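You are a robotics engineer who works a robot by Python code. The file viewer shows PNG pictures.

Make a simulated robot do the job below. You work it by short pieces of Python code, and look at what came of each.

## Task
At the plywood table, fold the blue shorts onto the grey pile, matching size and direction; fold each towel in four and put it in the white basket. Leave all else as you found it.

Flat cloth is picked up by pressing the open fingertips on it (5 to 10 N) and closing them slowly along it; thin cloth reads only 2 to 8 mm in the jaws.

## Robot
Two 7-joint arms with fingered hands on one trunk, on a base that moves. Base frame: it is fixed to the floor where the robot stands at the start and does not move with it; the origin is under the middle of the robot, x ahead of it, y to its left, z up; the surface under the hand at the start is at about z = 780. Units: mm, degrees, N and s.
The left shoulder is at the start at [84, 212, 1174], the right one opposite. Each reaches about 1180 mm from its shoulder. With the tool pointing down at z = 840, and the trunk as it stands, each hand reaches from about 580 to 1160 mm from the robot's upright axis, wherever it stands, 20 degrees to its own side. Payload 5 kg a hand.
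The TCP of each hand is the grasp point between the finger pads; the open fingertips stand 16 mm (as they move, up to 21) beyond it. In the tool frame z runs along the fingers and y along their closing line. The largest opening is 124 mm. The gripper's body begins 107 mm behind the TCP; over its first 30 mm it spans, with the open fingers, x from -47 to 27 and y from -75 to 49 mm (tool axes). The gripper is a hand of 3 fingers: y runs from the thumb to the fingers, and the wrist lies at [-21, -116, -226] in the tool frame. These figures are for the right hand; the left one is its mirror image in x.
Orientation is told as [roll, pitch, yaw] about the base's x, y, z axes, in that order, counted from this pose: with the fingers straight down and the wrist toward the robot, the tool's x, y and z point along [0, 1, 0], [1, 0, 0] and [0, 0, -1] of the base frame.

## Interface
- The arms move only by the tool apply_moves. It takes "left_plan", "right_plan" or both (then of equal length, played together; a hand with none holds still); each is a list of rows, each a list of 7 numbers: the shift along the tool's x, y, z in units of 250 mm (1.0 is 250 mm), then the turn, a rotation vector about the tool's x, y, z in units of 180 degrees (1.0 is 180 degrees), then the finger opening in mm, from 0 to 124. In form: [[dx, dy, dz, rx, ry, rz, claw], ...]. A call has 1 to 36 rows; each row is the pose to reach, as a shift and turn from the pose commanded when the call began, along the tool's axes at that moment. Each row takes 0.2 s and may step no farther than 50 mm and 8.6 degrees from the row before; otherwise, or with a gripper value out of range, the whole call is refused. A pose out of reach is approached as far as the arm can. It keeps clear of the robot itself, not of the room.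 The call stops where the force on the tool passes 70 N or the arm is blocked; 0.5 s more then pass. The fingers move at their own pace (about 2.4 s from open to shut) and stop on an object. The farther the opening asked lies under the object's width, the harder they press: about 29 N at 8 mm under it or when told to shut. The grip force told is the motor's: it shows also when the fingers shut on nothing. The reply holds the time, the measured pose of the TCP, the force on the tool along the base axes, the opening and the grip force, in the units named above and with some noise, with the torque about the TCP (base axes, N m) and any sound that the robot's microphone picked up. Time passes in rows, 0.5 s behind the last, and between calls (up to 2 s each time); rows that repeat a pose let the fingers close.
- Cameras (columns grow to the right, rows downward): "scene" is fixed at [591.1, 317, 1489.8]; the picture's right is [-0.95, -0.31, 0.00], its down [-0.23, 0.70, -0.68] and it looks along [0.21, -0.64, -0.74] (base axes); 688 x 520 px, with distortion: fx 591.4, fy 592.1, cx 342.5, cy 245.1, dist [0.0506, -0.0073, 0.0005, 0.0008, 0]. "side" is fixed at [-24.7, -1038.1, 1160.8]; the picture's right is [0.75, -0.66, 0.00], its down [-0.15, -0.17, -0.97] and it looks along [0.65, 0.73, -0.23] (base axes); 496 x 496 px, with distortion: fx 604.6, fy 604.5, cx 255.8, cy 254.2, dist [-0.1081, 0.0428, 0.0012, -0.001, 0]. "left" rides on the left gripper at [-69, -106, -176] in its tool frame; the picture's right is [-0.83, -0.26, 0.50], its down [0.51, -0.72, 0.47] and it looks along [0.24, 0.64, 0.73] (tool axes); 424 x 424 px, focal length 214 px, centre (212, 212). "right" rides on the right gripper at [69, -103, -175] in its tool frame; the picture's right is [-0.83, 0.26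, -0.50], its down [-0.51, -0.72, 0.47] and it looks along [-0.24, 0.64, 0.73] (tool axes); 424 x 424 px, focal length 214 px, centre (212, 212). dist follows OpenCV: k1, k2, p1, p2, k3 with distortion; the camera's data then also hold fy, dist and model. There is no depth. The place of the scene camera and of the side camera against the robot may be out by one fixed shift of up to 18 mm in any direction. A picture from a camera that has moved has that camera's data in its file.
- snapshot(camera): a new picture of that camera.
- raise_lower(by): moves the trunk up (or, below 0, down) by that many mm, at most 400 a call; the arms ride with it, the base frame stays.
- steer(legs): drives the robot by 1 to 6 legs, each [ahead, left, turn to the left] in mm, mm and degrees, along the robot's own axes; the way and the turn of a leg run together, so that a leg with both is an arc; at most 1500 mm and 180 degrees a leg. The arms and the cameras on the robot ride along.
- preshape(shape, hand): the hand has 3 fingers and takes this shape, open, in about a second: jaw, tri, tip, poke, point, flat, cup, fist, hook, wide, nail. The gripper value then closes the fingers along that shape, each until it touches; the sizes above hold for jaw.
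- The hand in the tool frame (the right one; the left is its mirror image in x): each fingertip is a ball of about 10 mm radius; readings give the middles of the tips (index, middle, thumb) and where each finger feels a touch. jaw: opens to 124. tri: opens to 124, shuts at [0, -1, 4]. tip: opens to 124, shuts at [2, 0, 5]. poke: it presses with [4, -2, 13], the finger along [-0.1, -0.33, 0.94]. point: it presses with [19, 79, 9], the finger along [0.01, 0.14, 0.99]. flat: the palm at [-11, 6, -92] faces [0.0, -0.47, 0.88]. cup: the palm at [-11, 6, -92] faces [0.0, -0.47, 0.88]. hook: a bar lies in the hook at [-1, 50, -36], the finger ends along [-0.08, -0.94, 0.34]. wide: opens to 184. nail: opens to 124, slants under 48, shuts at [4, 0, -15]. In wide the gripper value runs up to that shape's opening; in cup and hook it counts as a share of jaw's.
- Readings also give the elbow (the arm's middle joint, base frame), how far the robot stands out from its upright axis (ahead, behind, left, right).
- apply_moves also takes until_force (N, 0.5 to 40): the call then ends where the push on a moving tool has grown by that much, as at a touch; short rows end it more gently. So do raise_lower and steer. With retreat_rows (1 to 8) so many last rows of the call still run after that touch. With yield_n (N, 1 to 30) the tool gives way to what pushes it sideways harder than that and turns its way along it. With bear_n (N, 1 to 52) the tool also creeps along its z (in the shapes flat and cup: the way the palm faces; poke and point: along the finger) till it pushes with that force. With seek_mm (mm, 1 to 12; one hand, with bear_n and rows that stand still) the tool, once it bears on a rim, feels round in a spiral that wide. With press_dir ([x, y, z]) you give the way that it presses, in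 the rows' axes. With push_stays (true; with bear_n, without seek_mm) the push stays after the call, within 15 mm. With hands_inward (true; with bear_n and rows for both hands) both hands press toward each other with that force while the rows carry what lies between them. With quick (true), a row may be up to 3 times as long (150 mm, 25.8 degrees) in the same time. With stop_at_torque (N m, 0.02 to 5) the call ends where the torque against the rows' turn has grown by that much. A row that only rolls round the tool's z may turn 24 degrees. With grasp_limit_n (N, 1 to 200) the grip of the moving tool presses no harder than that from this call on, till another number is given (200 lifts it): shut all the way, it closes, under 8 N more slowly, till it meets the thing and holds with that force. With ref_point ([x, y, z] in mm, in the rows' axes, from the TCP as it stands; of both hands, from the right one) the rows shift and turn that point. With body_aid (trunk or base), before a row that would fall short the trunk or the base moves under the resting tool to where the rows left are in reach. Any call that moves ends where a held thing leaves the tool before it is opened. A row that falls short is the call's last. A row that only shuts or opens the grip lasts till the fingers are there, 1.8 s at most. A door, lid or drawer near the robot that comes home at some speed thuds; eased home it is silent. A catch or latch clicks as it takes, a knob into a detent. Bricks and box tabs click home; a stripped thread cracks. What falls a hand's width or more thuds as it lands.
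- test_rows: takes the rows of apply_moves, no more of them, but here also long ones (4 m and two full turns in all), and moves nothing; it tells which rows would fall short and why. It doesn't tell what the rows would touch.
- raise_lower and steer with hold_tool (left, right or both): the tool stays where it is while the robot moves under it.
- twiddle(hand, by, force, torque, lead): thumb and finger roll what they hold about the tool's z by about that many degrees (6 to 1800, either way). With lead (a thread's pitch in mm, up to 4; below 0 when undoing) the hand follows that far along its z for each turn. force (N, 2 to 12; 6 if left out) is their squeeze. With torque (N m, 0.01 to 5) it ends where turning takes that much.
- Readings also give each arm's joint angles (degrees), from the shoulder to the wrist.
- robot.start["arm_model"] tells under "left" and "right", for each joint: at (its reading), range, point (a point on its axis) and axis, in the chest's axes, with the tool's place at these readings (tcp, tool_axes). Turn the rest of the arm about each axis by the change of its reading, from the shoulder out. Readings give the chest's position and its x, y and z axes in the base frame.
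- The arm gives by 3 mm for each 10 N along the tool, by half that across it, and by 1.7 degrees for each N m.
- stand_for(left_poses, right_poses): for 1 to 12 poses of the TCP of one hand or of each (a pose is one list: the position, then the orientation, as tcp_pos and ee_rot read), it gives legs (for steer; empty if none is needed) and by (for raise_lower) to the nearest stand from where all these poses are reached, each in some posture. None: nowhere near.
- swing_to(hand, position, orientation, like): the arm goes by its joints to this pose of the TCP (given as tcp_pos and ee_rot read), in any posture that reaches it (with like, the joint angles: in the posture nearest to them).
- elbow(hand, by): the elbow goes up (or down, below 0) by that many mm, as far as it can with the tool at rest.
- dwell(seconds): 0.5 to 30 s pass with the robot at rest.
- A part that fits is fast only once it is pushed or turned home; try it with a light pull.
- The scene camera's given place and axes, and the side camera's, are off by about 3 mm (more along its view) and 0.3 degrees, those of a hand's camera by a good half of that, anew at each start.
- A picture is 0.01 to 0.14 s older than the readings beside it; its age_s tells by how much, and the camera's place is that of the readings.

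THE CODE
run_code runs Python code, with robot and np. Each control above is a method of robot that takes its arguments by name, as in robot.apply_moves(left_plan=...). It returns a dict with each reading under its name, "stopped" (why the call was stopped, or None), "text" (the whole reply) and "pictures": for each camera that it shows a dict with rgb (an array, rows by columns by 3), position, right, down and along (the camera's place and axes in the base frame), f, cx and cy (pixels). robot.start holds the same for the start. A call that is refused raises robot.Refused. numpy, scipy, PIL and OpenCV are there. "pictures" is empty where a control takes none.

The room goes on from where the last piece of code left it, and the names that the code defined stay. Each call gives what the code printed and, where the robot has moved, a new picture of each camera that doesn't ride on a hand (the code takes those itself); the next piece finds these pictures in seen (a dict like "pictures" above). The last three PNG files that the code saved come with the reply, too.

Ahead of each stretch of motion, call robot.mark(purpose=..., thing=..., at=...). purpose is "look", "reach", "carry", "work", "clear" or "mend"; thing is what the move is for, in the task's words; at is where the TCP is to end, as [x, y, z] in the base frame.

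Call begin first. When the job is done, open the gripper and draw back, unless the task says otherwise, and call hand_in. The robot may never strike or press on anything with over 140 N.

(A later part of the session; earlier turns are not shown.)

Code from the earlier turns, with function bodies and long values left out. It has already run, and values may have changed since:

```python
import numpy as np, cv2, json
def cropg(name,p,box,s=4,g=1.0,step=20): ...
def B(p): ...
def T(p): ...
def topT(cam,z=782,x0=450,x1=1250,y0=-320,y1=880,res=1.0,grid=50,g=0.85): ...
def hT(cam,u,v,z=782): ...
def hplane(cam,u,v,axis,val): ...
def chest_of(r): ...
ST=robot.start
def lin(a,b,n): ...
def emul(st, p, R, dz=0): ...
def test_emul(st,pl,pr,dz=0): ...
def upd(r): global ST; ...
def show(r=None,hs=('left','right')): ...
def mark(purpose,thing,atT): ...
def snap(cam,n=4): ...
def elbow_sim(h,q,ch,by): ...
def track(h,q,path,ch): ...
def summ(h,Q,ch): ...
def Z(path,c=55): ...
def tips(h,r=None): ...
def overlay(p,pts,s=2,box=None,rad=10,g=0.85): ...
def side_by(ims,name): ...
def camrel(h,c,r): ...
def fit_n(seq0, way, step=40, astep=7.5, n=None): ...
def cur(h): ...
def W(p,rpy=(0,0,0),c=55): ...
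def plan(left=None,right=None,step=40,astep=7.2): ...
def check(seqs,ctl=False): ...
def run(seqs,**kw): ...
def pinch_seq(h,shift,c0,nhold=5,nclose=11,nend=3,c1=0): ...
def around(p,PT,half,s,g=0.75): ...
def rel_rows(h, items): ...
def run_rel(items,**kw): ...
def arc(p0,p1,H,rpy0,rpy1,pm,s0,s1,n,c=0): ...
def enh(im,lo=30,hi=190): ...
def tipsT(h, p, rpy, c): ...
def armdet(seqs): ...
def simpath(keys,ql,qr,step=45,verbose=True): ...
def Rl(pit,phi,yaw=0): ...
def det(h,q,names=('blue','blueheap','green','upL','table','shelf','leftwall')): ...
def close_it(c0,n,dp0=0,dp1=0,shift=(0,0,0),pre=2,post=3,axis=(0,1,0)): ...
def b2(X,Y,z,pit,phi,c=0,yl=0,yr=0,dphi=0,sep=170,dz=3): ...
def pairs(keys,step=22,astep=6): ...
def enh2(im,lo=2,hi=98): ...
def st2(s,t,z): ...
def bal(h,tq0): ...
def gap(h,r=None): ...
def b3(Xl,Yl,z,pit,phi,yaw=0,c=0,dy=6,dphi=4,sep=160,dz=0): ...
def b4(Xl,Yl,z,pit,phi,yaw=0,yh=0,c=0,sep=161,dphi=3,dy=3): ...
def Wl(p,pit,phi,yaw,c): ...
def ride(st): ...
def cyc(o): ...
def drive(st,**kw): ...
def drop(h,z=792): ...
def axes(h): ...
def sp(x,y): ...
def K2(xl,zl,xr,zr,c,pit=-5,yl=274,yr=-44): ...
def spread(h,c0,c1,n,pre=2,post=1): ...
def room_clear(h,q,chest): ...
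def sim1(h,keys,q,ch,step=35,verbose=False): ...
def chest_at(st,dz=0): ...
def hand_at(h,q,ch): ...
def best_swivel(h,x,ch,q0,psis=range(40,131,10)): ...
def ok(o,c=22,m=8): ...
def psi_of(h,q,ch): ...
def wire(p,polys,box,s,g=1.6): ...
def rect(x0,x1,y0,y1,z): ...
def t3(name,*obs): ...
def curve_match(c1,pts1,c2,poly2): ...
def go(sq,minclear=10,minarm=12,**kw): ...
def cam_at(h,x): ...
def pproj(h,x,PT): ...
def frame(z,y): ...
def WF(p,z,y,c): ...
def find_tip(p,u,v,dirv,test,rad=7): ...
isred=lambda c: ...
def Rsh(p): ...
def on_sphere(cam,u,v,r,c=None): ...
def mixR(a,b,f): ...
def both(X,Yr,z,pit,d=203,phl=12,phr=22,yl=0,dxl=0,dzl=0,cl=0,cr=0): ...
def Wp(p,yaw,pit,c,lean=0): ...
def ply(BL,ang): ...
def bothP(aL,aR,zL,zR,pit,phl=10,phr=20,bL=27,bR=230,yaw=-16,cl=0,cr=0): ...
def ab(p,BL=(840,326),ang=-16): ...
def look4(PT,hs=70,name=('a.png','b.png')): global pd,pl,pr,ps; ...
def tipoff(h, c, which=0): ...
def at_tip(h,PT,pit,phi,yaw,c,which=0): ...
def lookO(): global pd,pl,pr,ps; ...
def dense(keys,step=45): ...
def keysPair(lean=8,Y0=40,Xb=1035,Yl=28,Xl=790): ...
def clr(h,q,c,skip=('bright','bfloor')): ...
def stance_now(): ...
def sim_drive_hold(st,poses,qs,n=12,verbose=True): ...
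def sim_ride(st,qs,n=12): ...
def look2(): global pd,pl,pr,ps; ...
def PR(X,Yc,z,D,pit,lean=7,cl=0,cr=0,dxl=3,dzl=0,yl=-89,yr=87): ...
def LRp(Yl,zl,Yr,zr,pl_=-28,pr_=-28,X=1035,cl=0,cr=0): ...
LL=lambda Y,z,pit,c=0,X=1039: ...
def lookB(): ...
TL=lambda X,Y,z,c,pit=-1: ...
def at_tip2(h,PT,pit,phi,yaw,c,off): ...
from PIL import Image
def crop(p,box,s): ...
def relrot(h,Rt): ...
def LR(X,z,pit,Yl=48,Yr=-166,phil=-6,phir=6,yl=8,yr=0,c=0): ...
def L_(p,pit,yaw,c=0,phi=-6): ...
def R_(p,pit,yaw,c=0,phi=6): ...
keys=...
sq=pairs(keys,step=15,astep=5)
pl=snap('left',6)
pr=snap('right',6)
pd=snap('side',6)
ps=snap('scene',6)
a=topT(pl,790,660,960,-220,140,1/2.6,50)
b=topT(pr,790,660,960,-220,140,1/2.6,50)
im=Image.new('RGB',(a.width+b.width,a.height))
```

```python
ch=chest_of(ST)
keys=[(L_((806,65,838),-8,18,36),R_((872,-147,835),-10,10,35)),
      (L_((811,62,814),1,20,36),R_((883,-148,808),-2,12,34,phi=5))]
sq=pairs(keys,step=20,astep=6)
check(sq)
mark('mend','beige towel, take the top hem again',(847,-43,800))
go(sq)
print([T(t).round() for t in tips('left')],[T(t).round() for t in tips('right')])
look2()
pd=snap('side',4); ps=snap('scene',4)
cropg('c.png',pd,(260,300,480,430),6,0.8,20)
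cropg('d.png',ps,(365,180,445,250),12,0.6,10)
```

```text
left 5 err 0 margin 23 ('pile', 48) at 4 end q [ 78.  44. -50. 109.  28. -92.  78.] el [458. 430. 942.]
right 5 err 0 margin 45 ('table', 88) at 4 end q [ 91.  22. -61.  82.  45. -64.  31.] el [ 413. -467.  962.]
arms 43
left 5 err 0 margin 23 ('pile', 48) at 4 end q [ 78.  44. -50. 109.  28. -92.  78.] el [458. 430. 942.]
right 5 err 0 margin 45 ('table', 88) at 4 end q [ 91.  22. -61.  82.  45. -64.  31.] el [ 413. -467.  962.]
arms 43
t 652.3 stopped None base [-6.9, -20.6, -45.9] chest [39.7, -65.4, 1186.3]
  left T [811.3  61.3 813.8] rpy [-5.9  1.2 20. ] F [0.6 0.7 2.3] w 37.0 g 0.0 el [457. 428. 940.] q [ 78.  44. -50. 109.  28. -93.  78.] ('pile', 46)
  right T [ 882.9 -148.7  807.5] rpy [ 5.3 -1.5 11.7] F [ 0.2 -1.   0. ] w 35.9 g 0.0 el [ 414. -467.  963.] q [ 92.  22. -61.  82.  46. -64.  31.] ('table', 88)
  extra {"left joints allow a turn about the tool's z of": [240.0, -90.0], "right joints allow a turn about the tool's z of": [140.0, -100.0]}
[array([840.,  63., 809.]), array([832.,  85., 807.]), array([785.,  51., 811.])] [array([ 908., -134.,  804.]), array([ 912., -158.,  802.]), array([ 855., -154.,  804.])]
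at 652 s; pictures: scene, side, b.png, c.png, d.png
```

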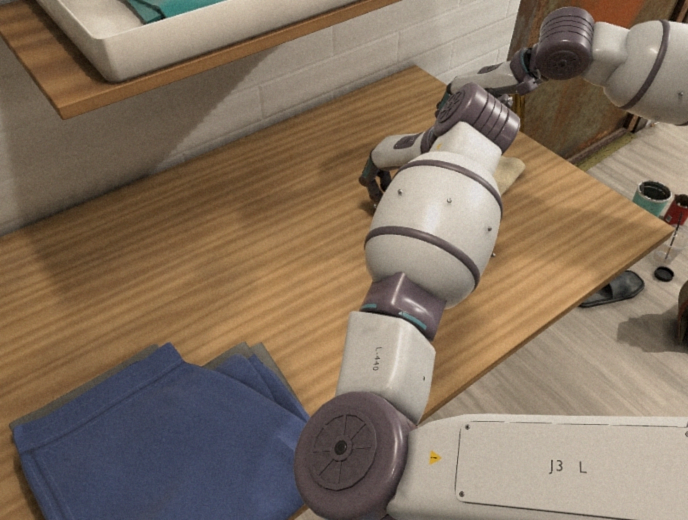

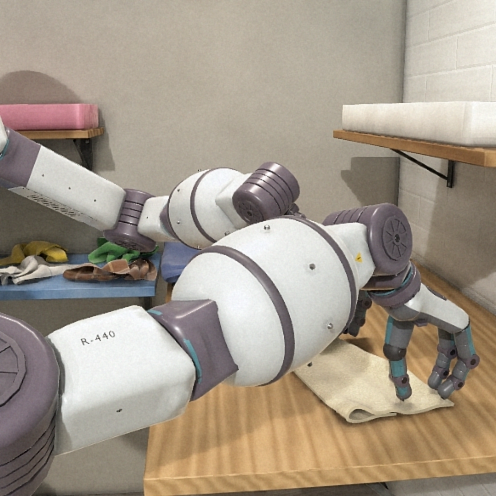

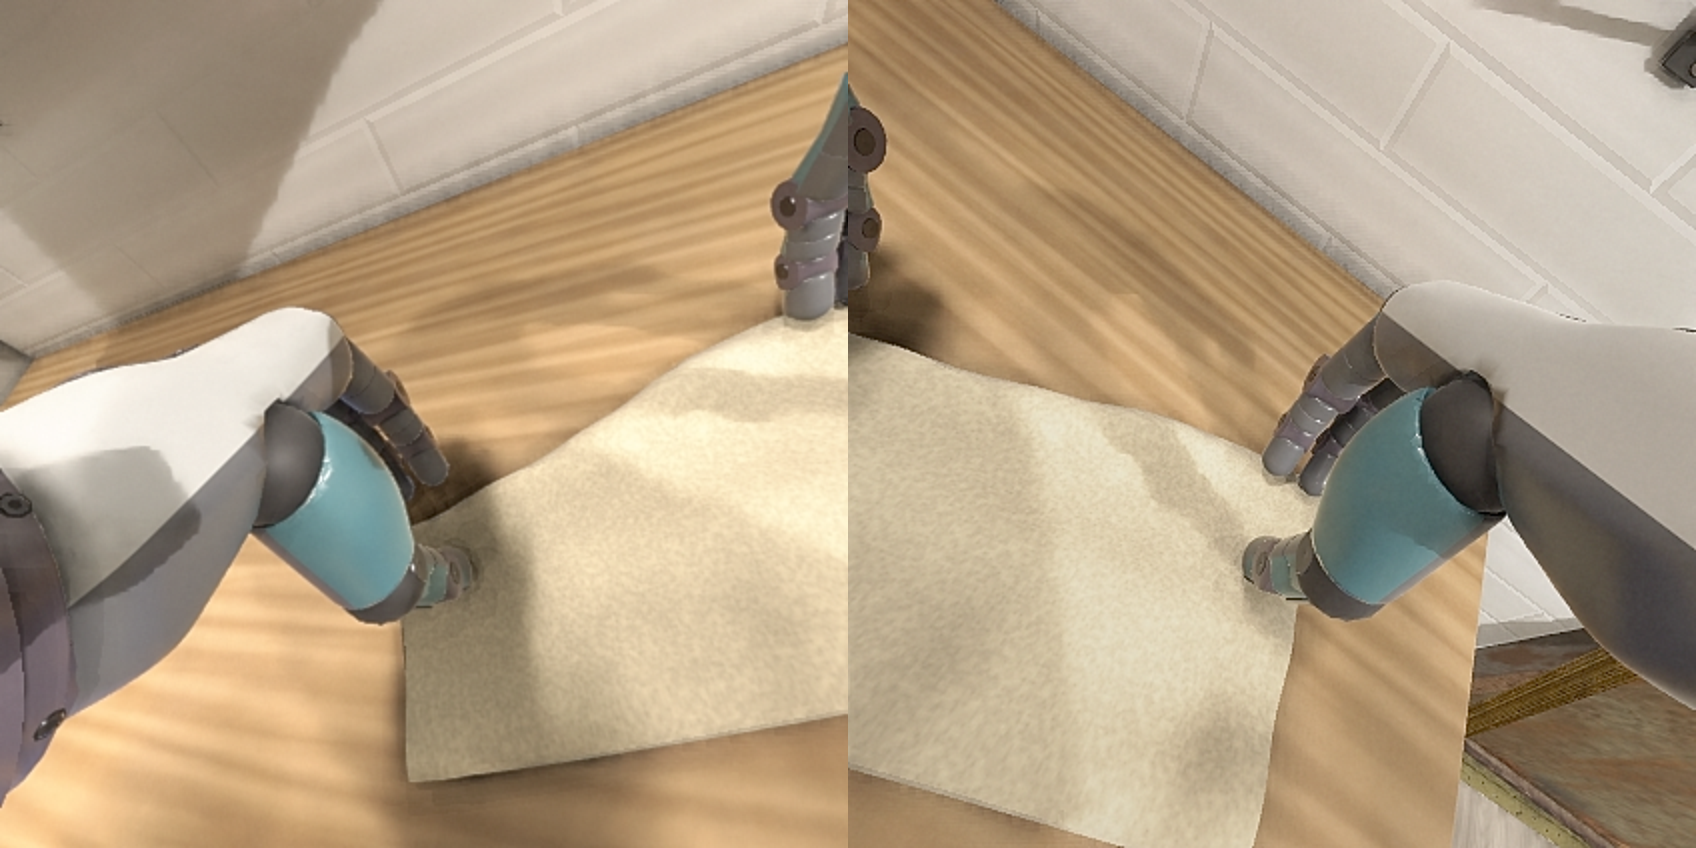

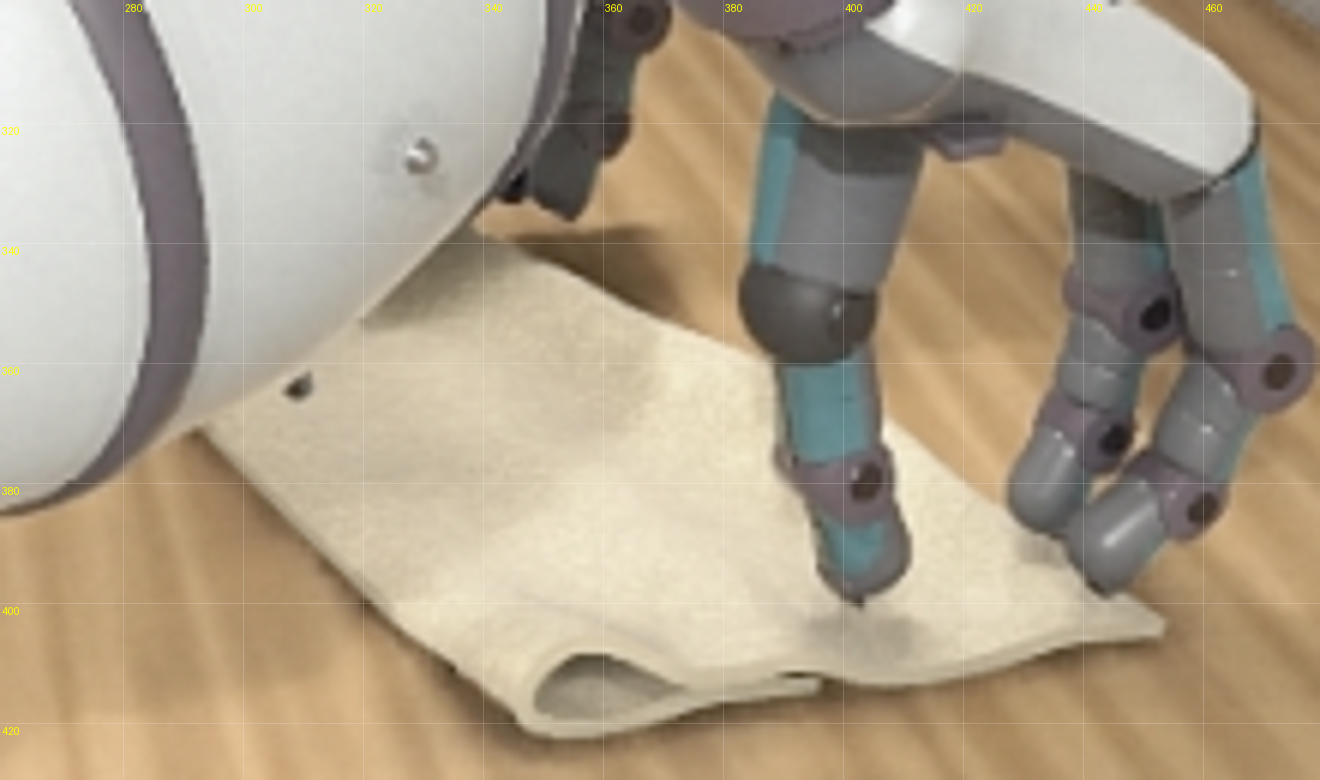

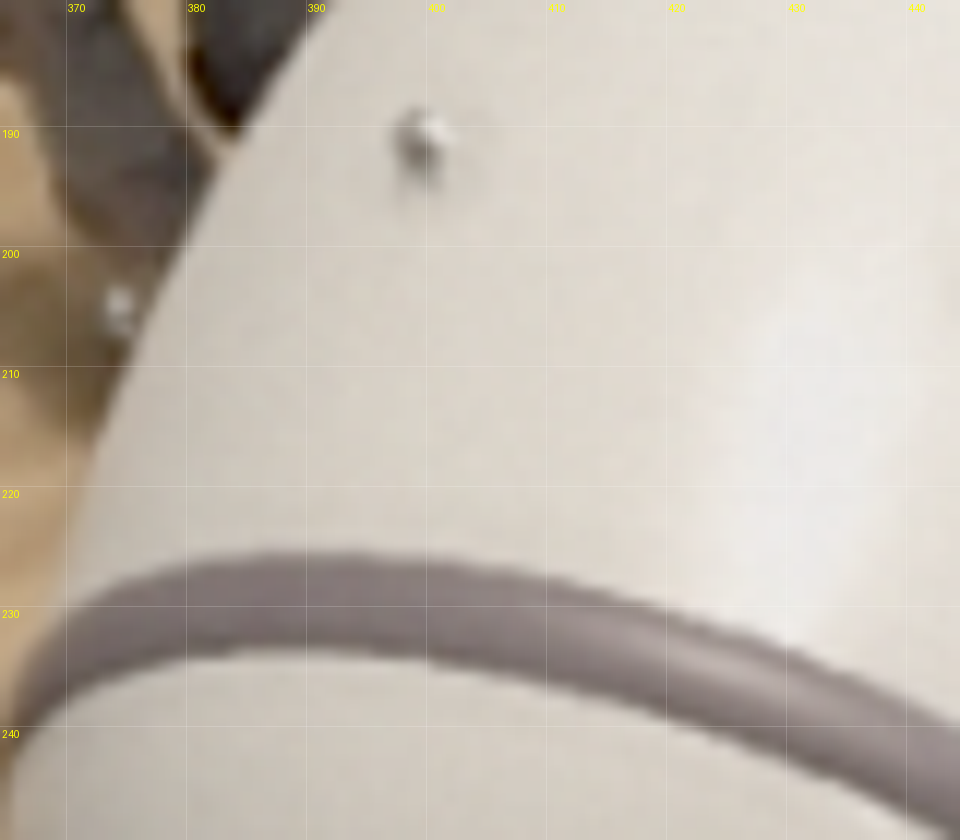

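```python
def pinch_rows(c0,down,dp,yaw,shift,n=9,pre=2,post=3):
    ax=np.array([-np.sin(np.radians(yaw)),np.cos(np.radians(yaw)),0]); fw=np.array([np.cos(np.radians(yaw)),np.sin(np.radians(yaw)),0])
    rows=[]
    for s in (0.6,1.0): rows.append((np.array([0,0,-down*s]),ax*dp*s,c0))
    rows+=[rows[-1]]*pre
    for i in range(n):
        s=(i+1)/n
        rows.append((np.array([0,0,-down])+fw*shift*s,ax*dp,c0*(1-s)))
    rows+=[rows[-1]]*post
    return rows
mark('mend','beige towel, pinch the top hem',(841,-45,798))
run_rel({'left':pinch_rows(36,13,6,20,-13),'right':pinch_rows(34,9,0,12,0)},bear_n=8)
print('gaps',gap('left'),gap('right'))
print([T(t).round() for t in tips('left')],[T(t).round() for t in tips('right')])
look2()
pd=snap('side',4)
cropg('c.png',pd,(260,300,480,430),6,0.8,20)
```

```text
t 656.0 stopped None base [-7.0, -20.6, -45.9] chest [38.3, -64.5, 1186.3]
  left T [797.5  55.6 795.8] rpy [-6.   7.2 20. ] F [1.9 0.8 6.8] w 5.9 g 29.5 el [456. 423. 932.] q [ 76.  43. -48. 107.  33. -93.  77.] ('pile', 40)
  right T [ 883.  -147.   798.5] rpy [ 5.2 -2.  11.7] F [1.  1.3 8.5] w 4.8 g 29.2 el [ 412. -465.  957.] q [ 91.  22. -61.  82.  45. -63.  31.] ('table', 78)
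  extra {'left_mean force': [2.44, 0.61, 6.58], 'right_mean force': [1.3, -0.25, 8.59], "left joints allow a turn about the tool's z of": [240.0, -90.0], "right joints allow a turn about the tool's z of": [140.0, -100.0]}
   tq [-18.4  29.8 -10. ] tips [[-9.0, 13.9, 4.1], [15.3, 8.1, 3.6], [-2.5, -5.1, -0.2]]
   tq [10.1 -3.9 10. ] tips [[9.3, 10.8, 4.5], [-15.8, 10.1, 3.5], [0.2, -6.1, 1.0]]
gaps [19.  13.2] [16.9 16.2]
[array([813.,  51., 791.]), array([799.,  72., 790.]), array([794.,  52., 797.])] [array([ 892., -135.,  795.]), array([ 896., -160.,  794.]), array([ 877., -148.,  797.])]
at 656 s; pictures: scene, side, b.png, c.png
```

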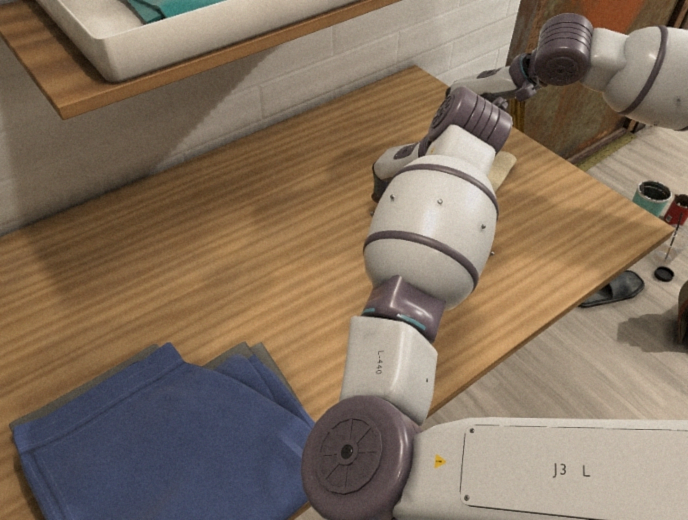

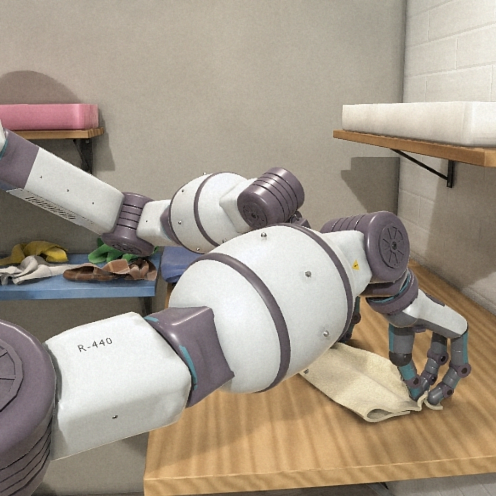

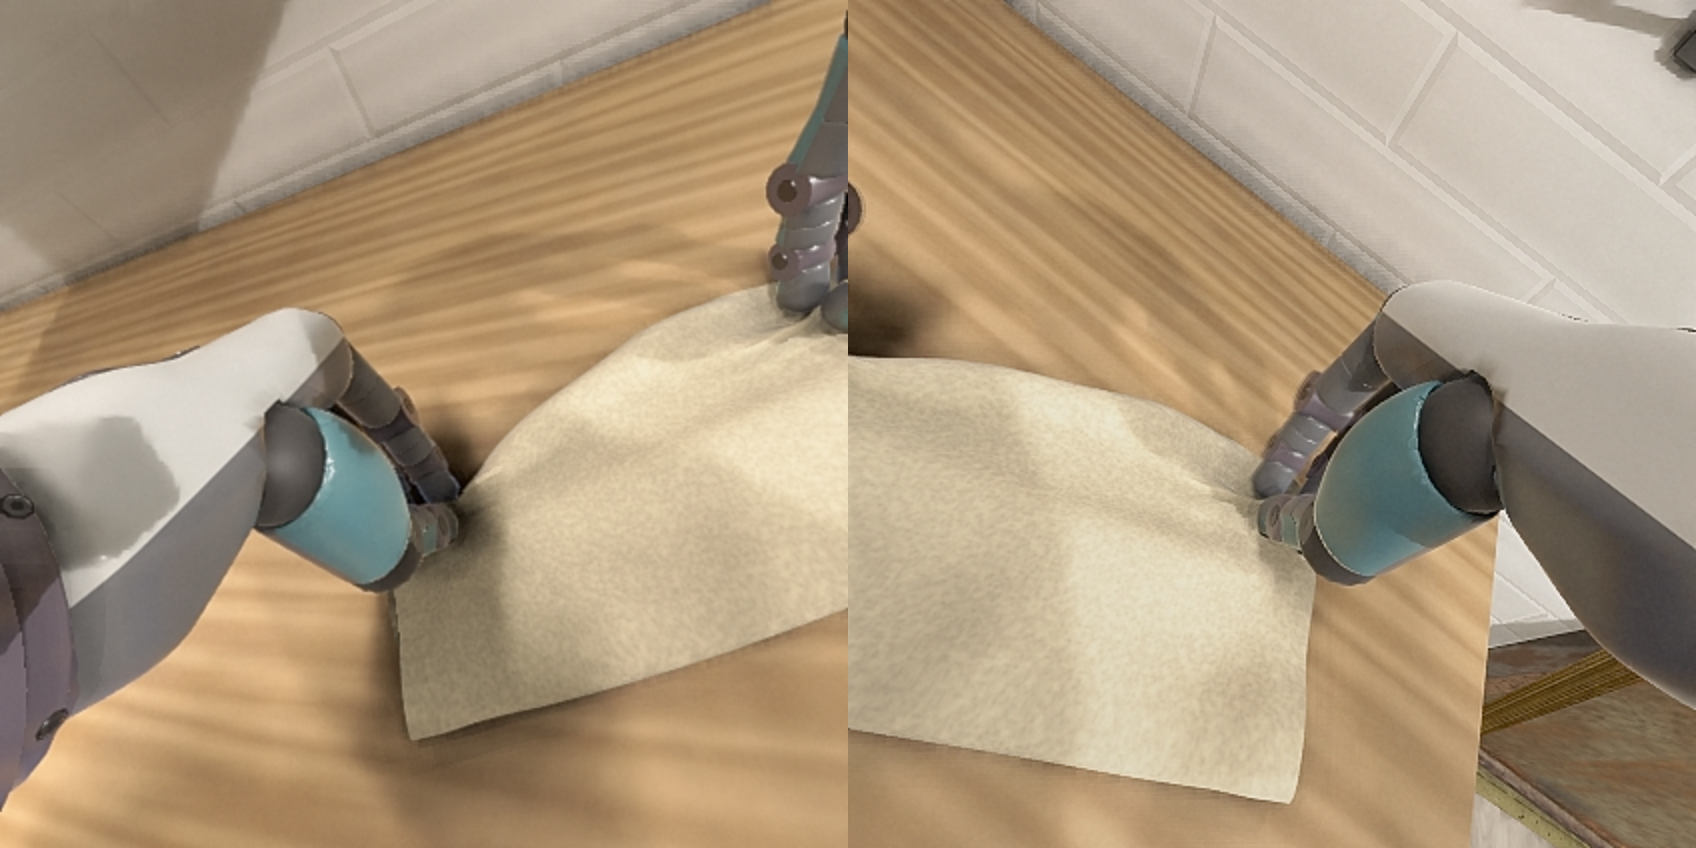

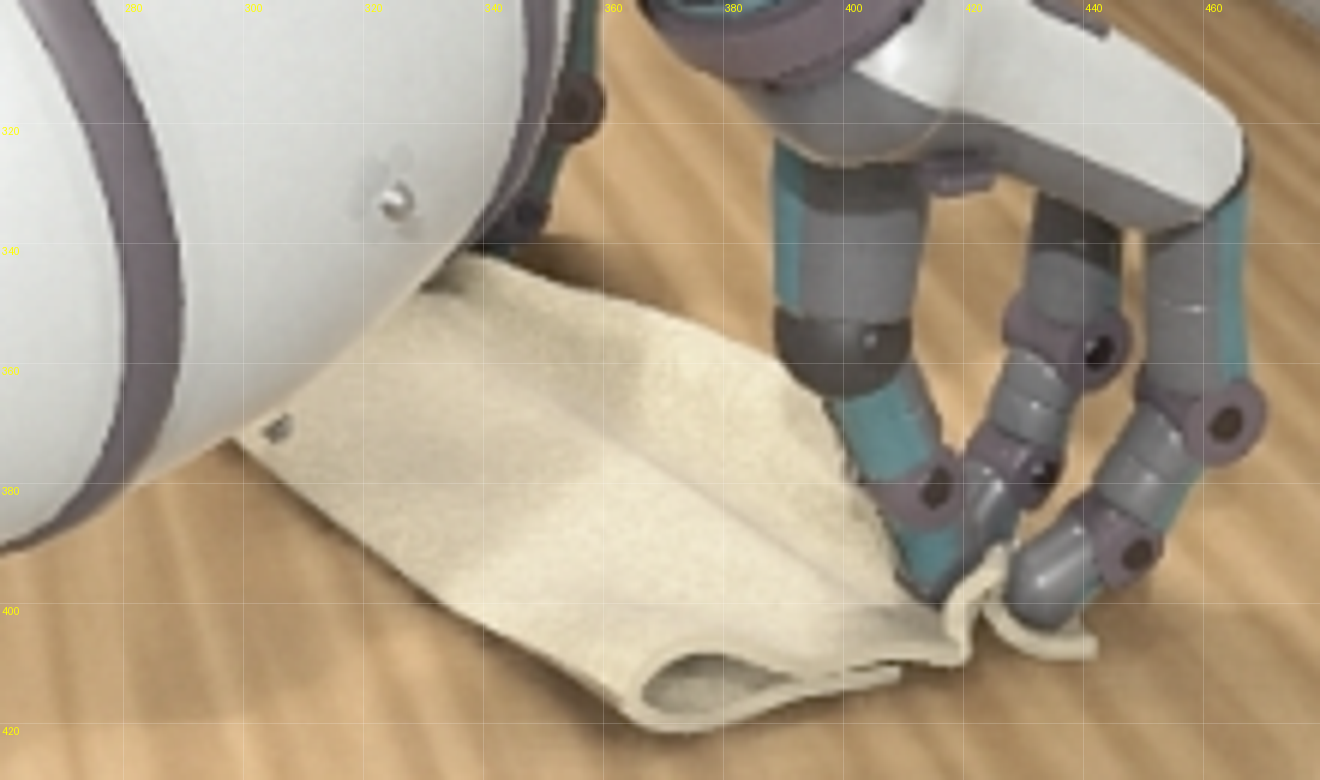

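```python
ch=chest_of(ST)
keys=[(L_((796,55,812),2,19),R_((879,-147,814),-5,11)),
      (L_((790,54,850),-6,17),R_((862,-150,852),-10,9)),
      (L_((775,52,920),-13,13),R_((820,-158,920),-15,5)),
      (L_((755,50,985),-18,10),R_((775,-163,985),-18,2)),
      (L_((742,49,1020),-20,8),R_((752,-165,1020),-20,0)),
      (L_((740,49,1035),-20,8),R_((748,-165,1035),-20,0))]
sq=pairs(keys,step=22,astep=6)
check(sq)
mark('mend','beige towel, let it hang again',(744,-58,1035))
go(sq)
print('gaps',gap('left'),gap('right'))
look2()
pd=snap('side',1)
cropg('c.png',pd,(240,180,400,420),4,0.8,20)
```

```text
left 14 err 0 margin 12 ('pile', 45) at 0 end q [  88.   49.  -46.  132.   26. -101.   72.] el [ 474.  459. 1012.]
right 14 err 0 margin 23 ('shelf', 88) at 7 end q [ 93.  34. -52. 121.  31. -84.  56.] el [ 368. -549.  997.]
arms 32
left 14 err 0 margin 12 ('pile', 45) at 0 end q [  88.   49.  -46.  132.   26. -101.   72.] el [ 474.  459. 1012.]
right 14 err 0 margin 23 ('shelf', 88) at 7 end q [ 93.  34. -52. 121.  31. -84.  56.] el [ 368. -549.  997.]
arms 32
t 659.6 stopped None base [-7.0, -20.6, -45.9] chest [39.4, -65.3, 1185.8]
  left T [ 741.4   49.6 1030.9] rpy [ -5.6 -19.8   8. ] F [1.5 0.7 1.2] w 2.2 g 28.8 el [ 475.  458. 1009.] q [  87.   49.  -46.  132.   25. -101.   72.] ('upL', 67)
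  right T [ 748.3 -166.6 1029.7] rpy [  6.1 -19.7   0.1] F [ 0.1 -0.3 -0.6] w 3.7 g 29.1 el [ 366. -550.  993.] q [ 92.  34. -52. 121.  32. -83.  56.] ('shelf', 105)
  extra {"left joints allow a turn about the tool's z of": [260.0, -20.0], "right joints allow a turn about the tool's z of": [100.0, -230.0]}
gaps [18.2 13.7] [15.8 18.6]
at 662 s; pictures: scene, side, b.png, c.png
```

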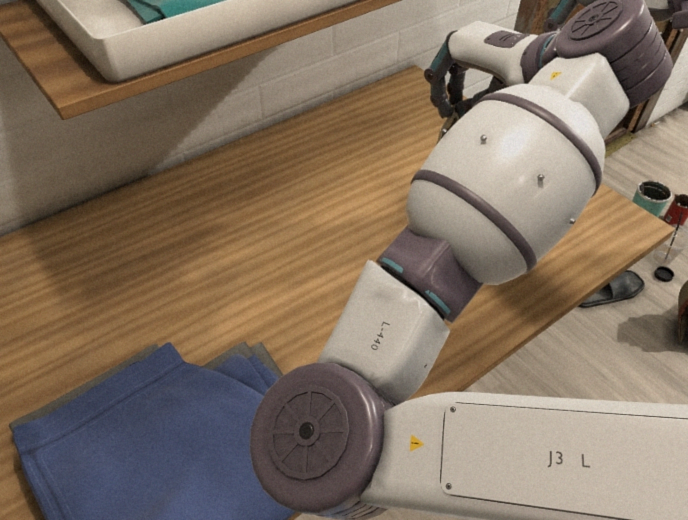

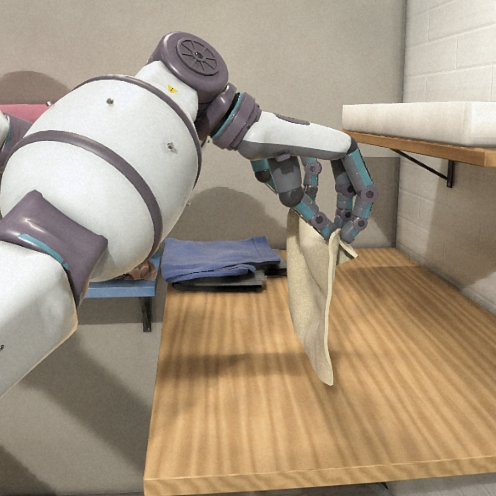

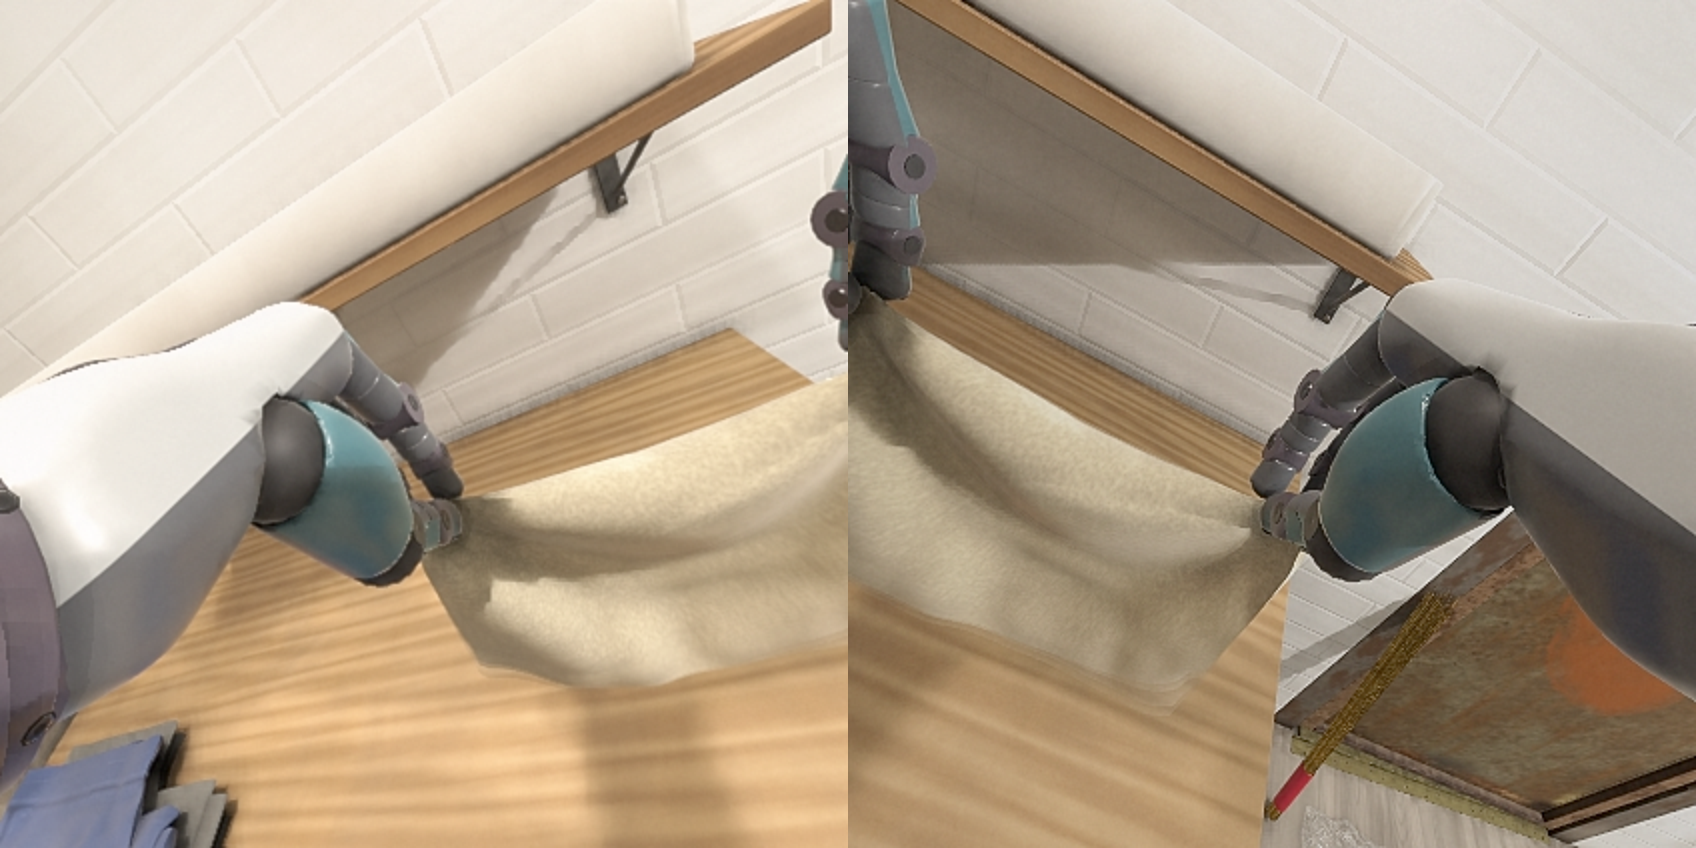

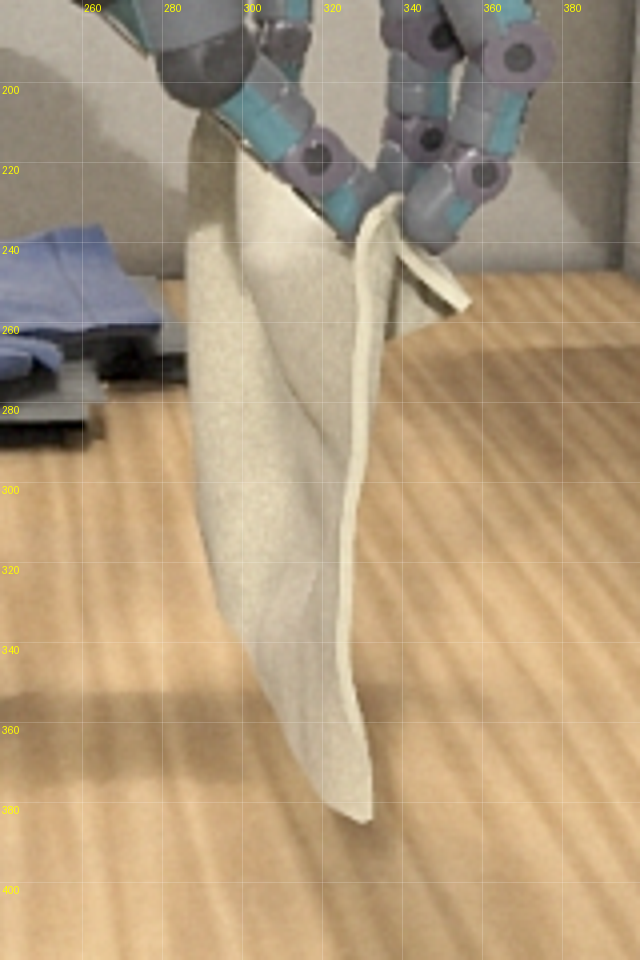

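```python
pl=snap('left',1); pd=snap('side',1); pr=snap('right',1)
cropg('c.png',pd,(260,200,380,400),5,0.8,10)
cropg('d.png',pl,(200,230,424,380),5,1.2,20)
cropg('e.png',pr,(0,230,240,380),5,1.0,20)
for u,v,y in [(332,384,-185),(338,232,-180),(356,257,-188),(294,331,85),(289,300,85)]: print(hplane(pd,u,v,1,y).round())
```

```text
[ 750. -185.  834.]
[ 752. -180. 1030.]
[ 773. -188. 1001.]
[749.  85. 805.]
[739.  85. 861.]
at 662 s; pictures: c.png, d.png, e.png
```

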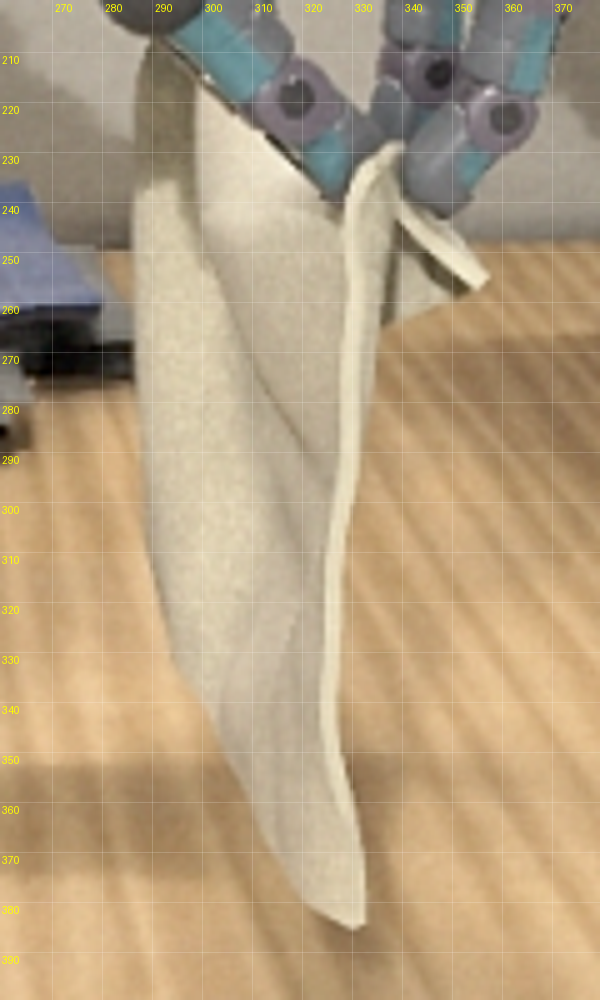

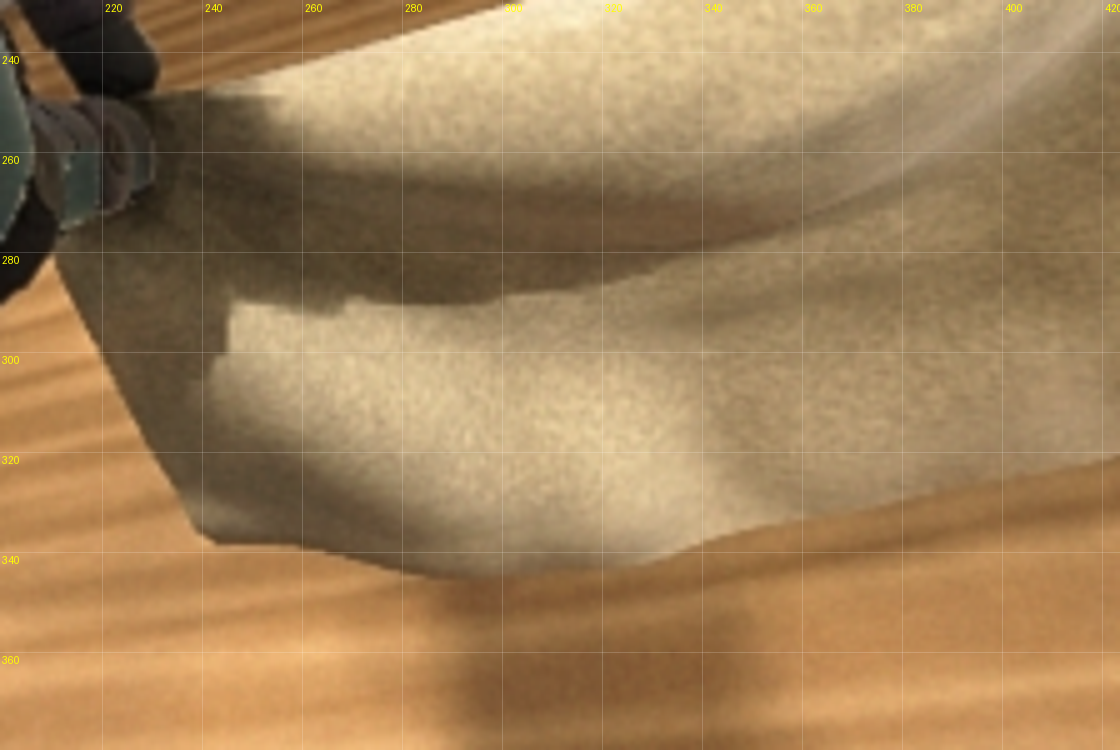

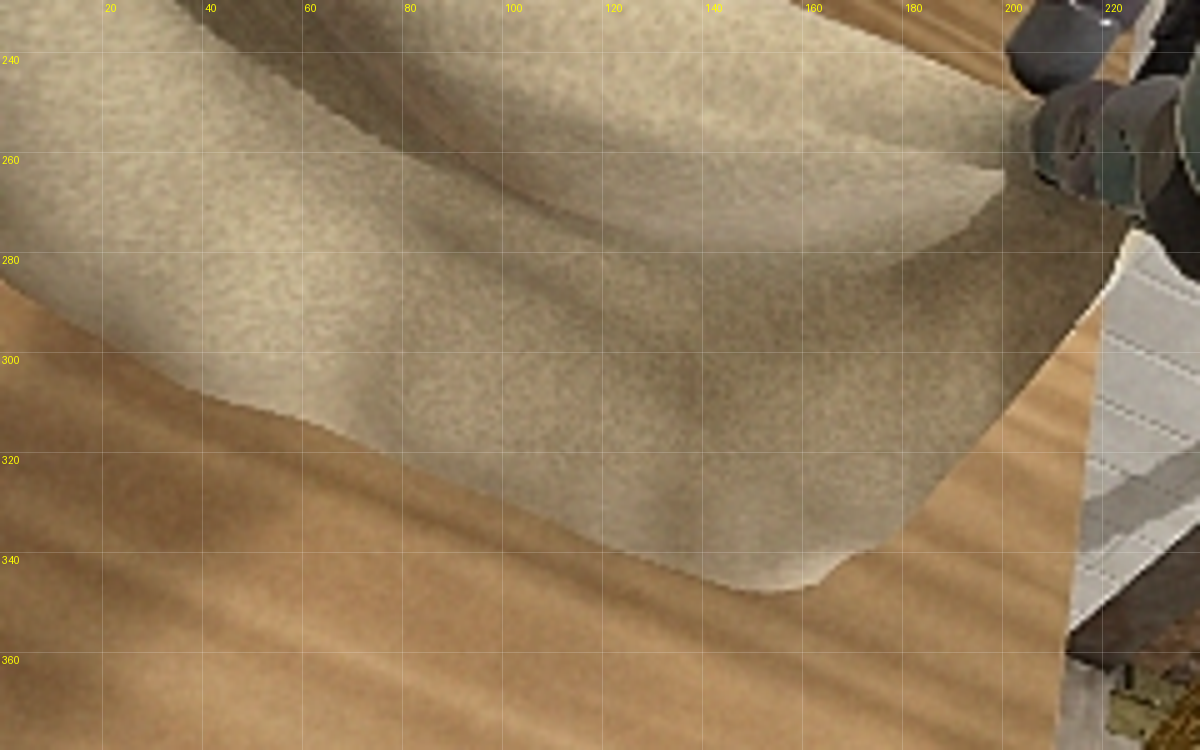

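```python
ch=chest_of(ST)
kw=dict(Yl=50,Yr=-166)
keys=[LR(728,1005,-19,**kw),LR(726,984,-18,**kw),LR(742,975,-17,**kw),LR(768,965,-16,**kw),LR(798,944,-15,**kw),LR(832,912,-14,**kw),LR(862,882,-13,**kw),LR(888,854,-12,**kw)]
sq=pairs(keys,step=22,astep=6)
check(sq)
mark('work','beige towel, lay its lower half',(884,-58,854))
go(sq)
print('gaps',gap('left'),gap('right'))
look2()
pd=snap('side',4); ps=snap('scene',4)
cropg('c.png',pd,(270,290,470,440),6,0.8,20)
a=topT(pl,787,700,960,-220,140,1/2.6,50); b=topT(pr,787,700,960,-220,140,1/2.6,50)
im=Image.new('RGB',(a.width+b.width,a.height)); im.paste(a,(0,0)); im.paste(b,(a.width,0)); im.save('d.png')
```

```text
left 15 err 0 margin 9 ('pile', 55) at 14 end q [ 81.  44. -51. 106.  22. -79.  68.] el [468. 428. 955.]
right 15 err 0 margin 21 ('shelf', 90) at 8 end q [ 89.  25. -58.  91.  30. -65.  48.] el [ 394. -485.  950.]
arms 34
left 15 err 0 margin 9 ('pile', 55) at 14 end q [ 81.  44. -51. 106.  22. -79.  68.] el [468. 428. 955.]
right 15 err 0 margin 21 ('shelf', 90) at 8 end q [ 89.  25. -58.  91.  30. -65.  48.] el [ 394. -485.  950.]
arms 34
t 665.6 stopped None base [-7.0, -20.6, -45.9] chest [39.0, -65.3, 1187.1]
  left T [880.7  49.  855. ] rpy [ -6.4 -12.1   8.1] F [0.9 1.  1.9] w 2.2 g 29.1 el [468. 428. 955.] q [ 80.  44. -51. 106.  22. -78.  68.] ('pile', 55)
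  right T [ 888.3 -166.   854.4] rpy [  5.9 -12.1  -0.2] F [-0.1 -0.6  0.1] w 3.7 g 29.0 el [ 394. -482.  949.] q [ 88.  25. -58.  91.  29. -66.  48.] ('shelf', 118)
  extra {"left joints allow a turn about the tool's z of": [230.0, -110.0], "right joints allow a turn about the tool's z of": [80.0, -190.0]}
gaps [18.4 13.7] [16.5 18.6]
at 666 s; pictures: scene, side, b.png, c.png, d.png
```

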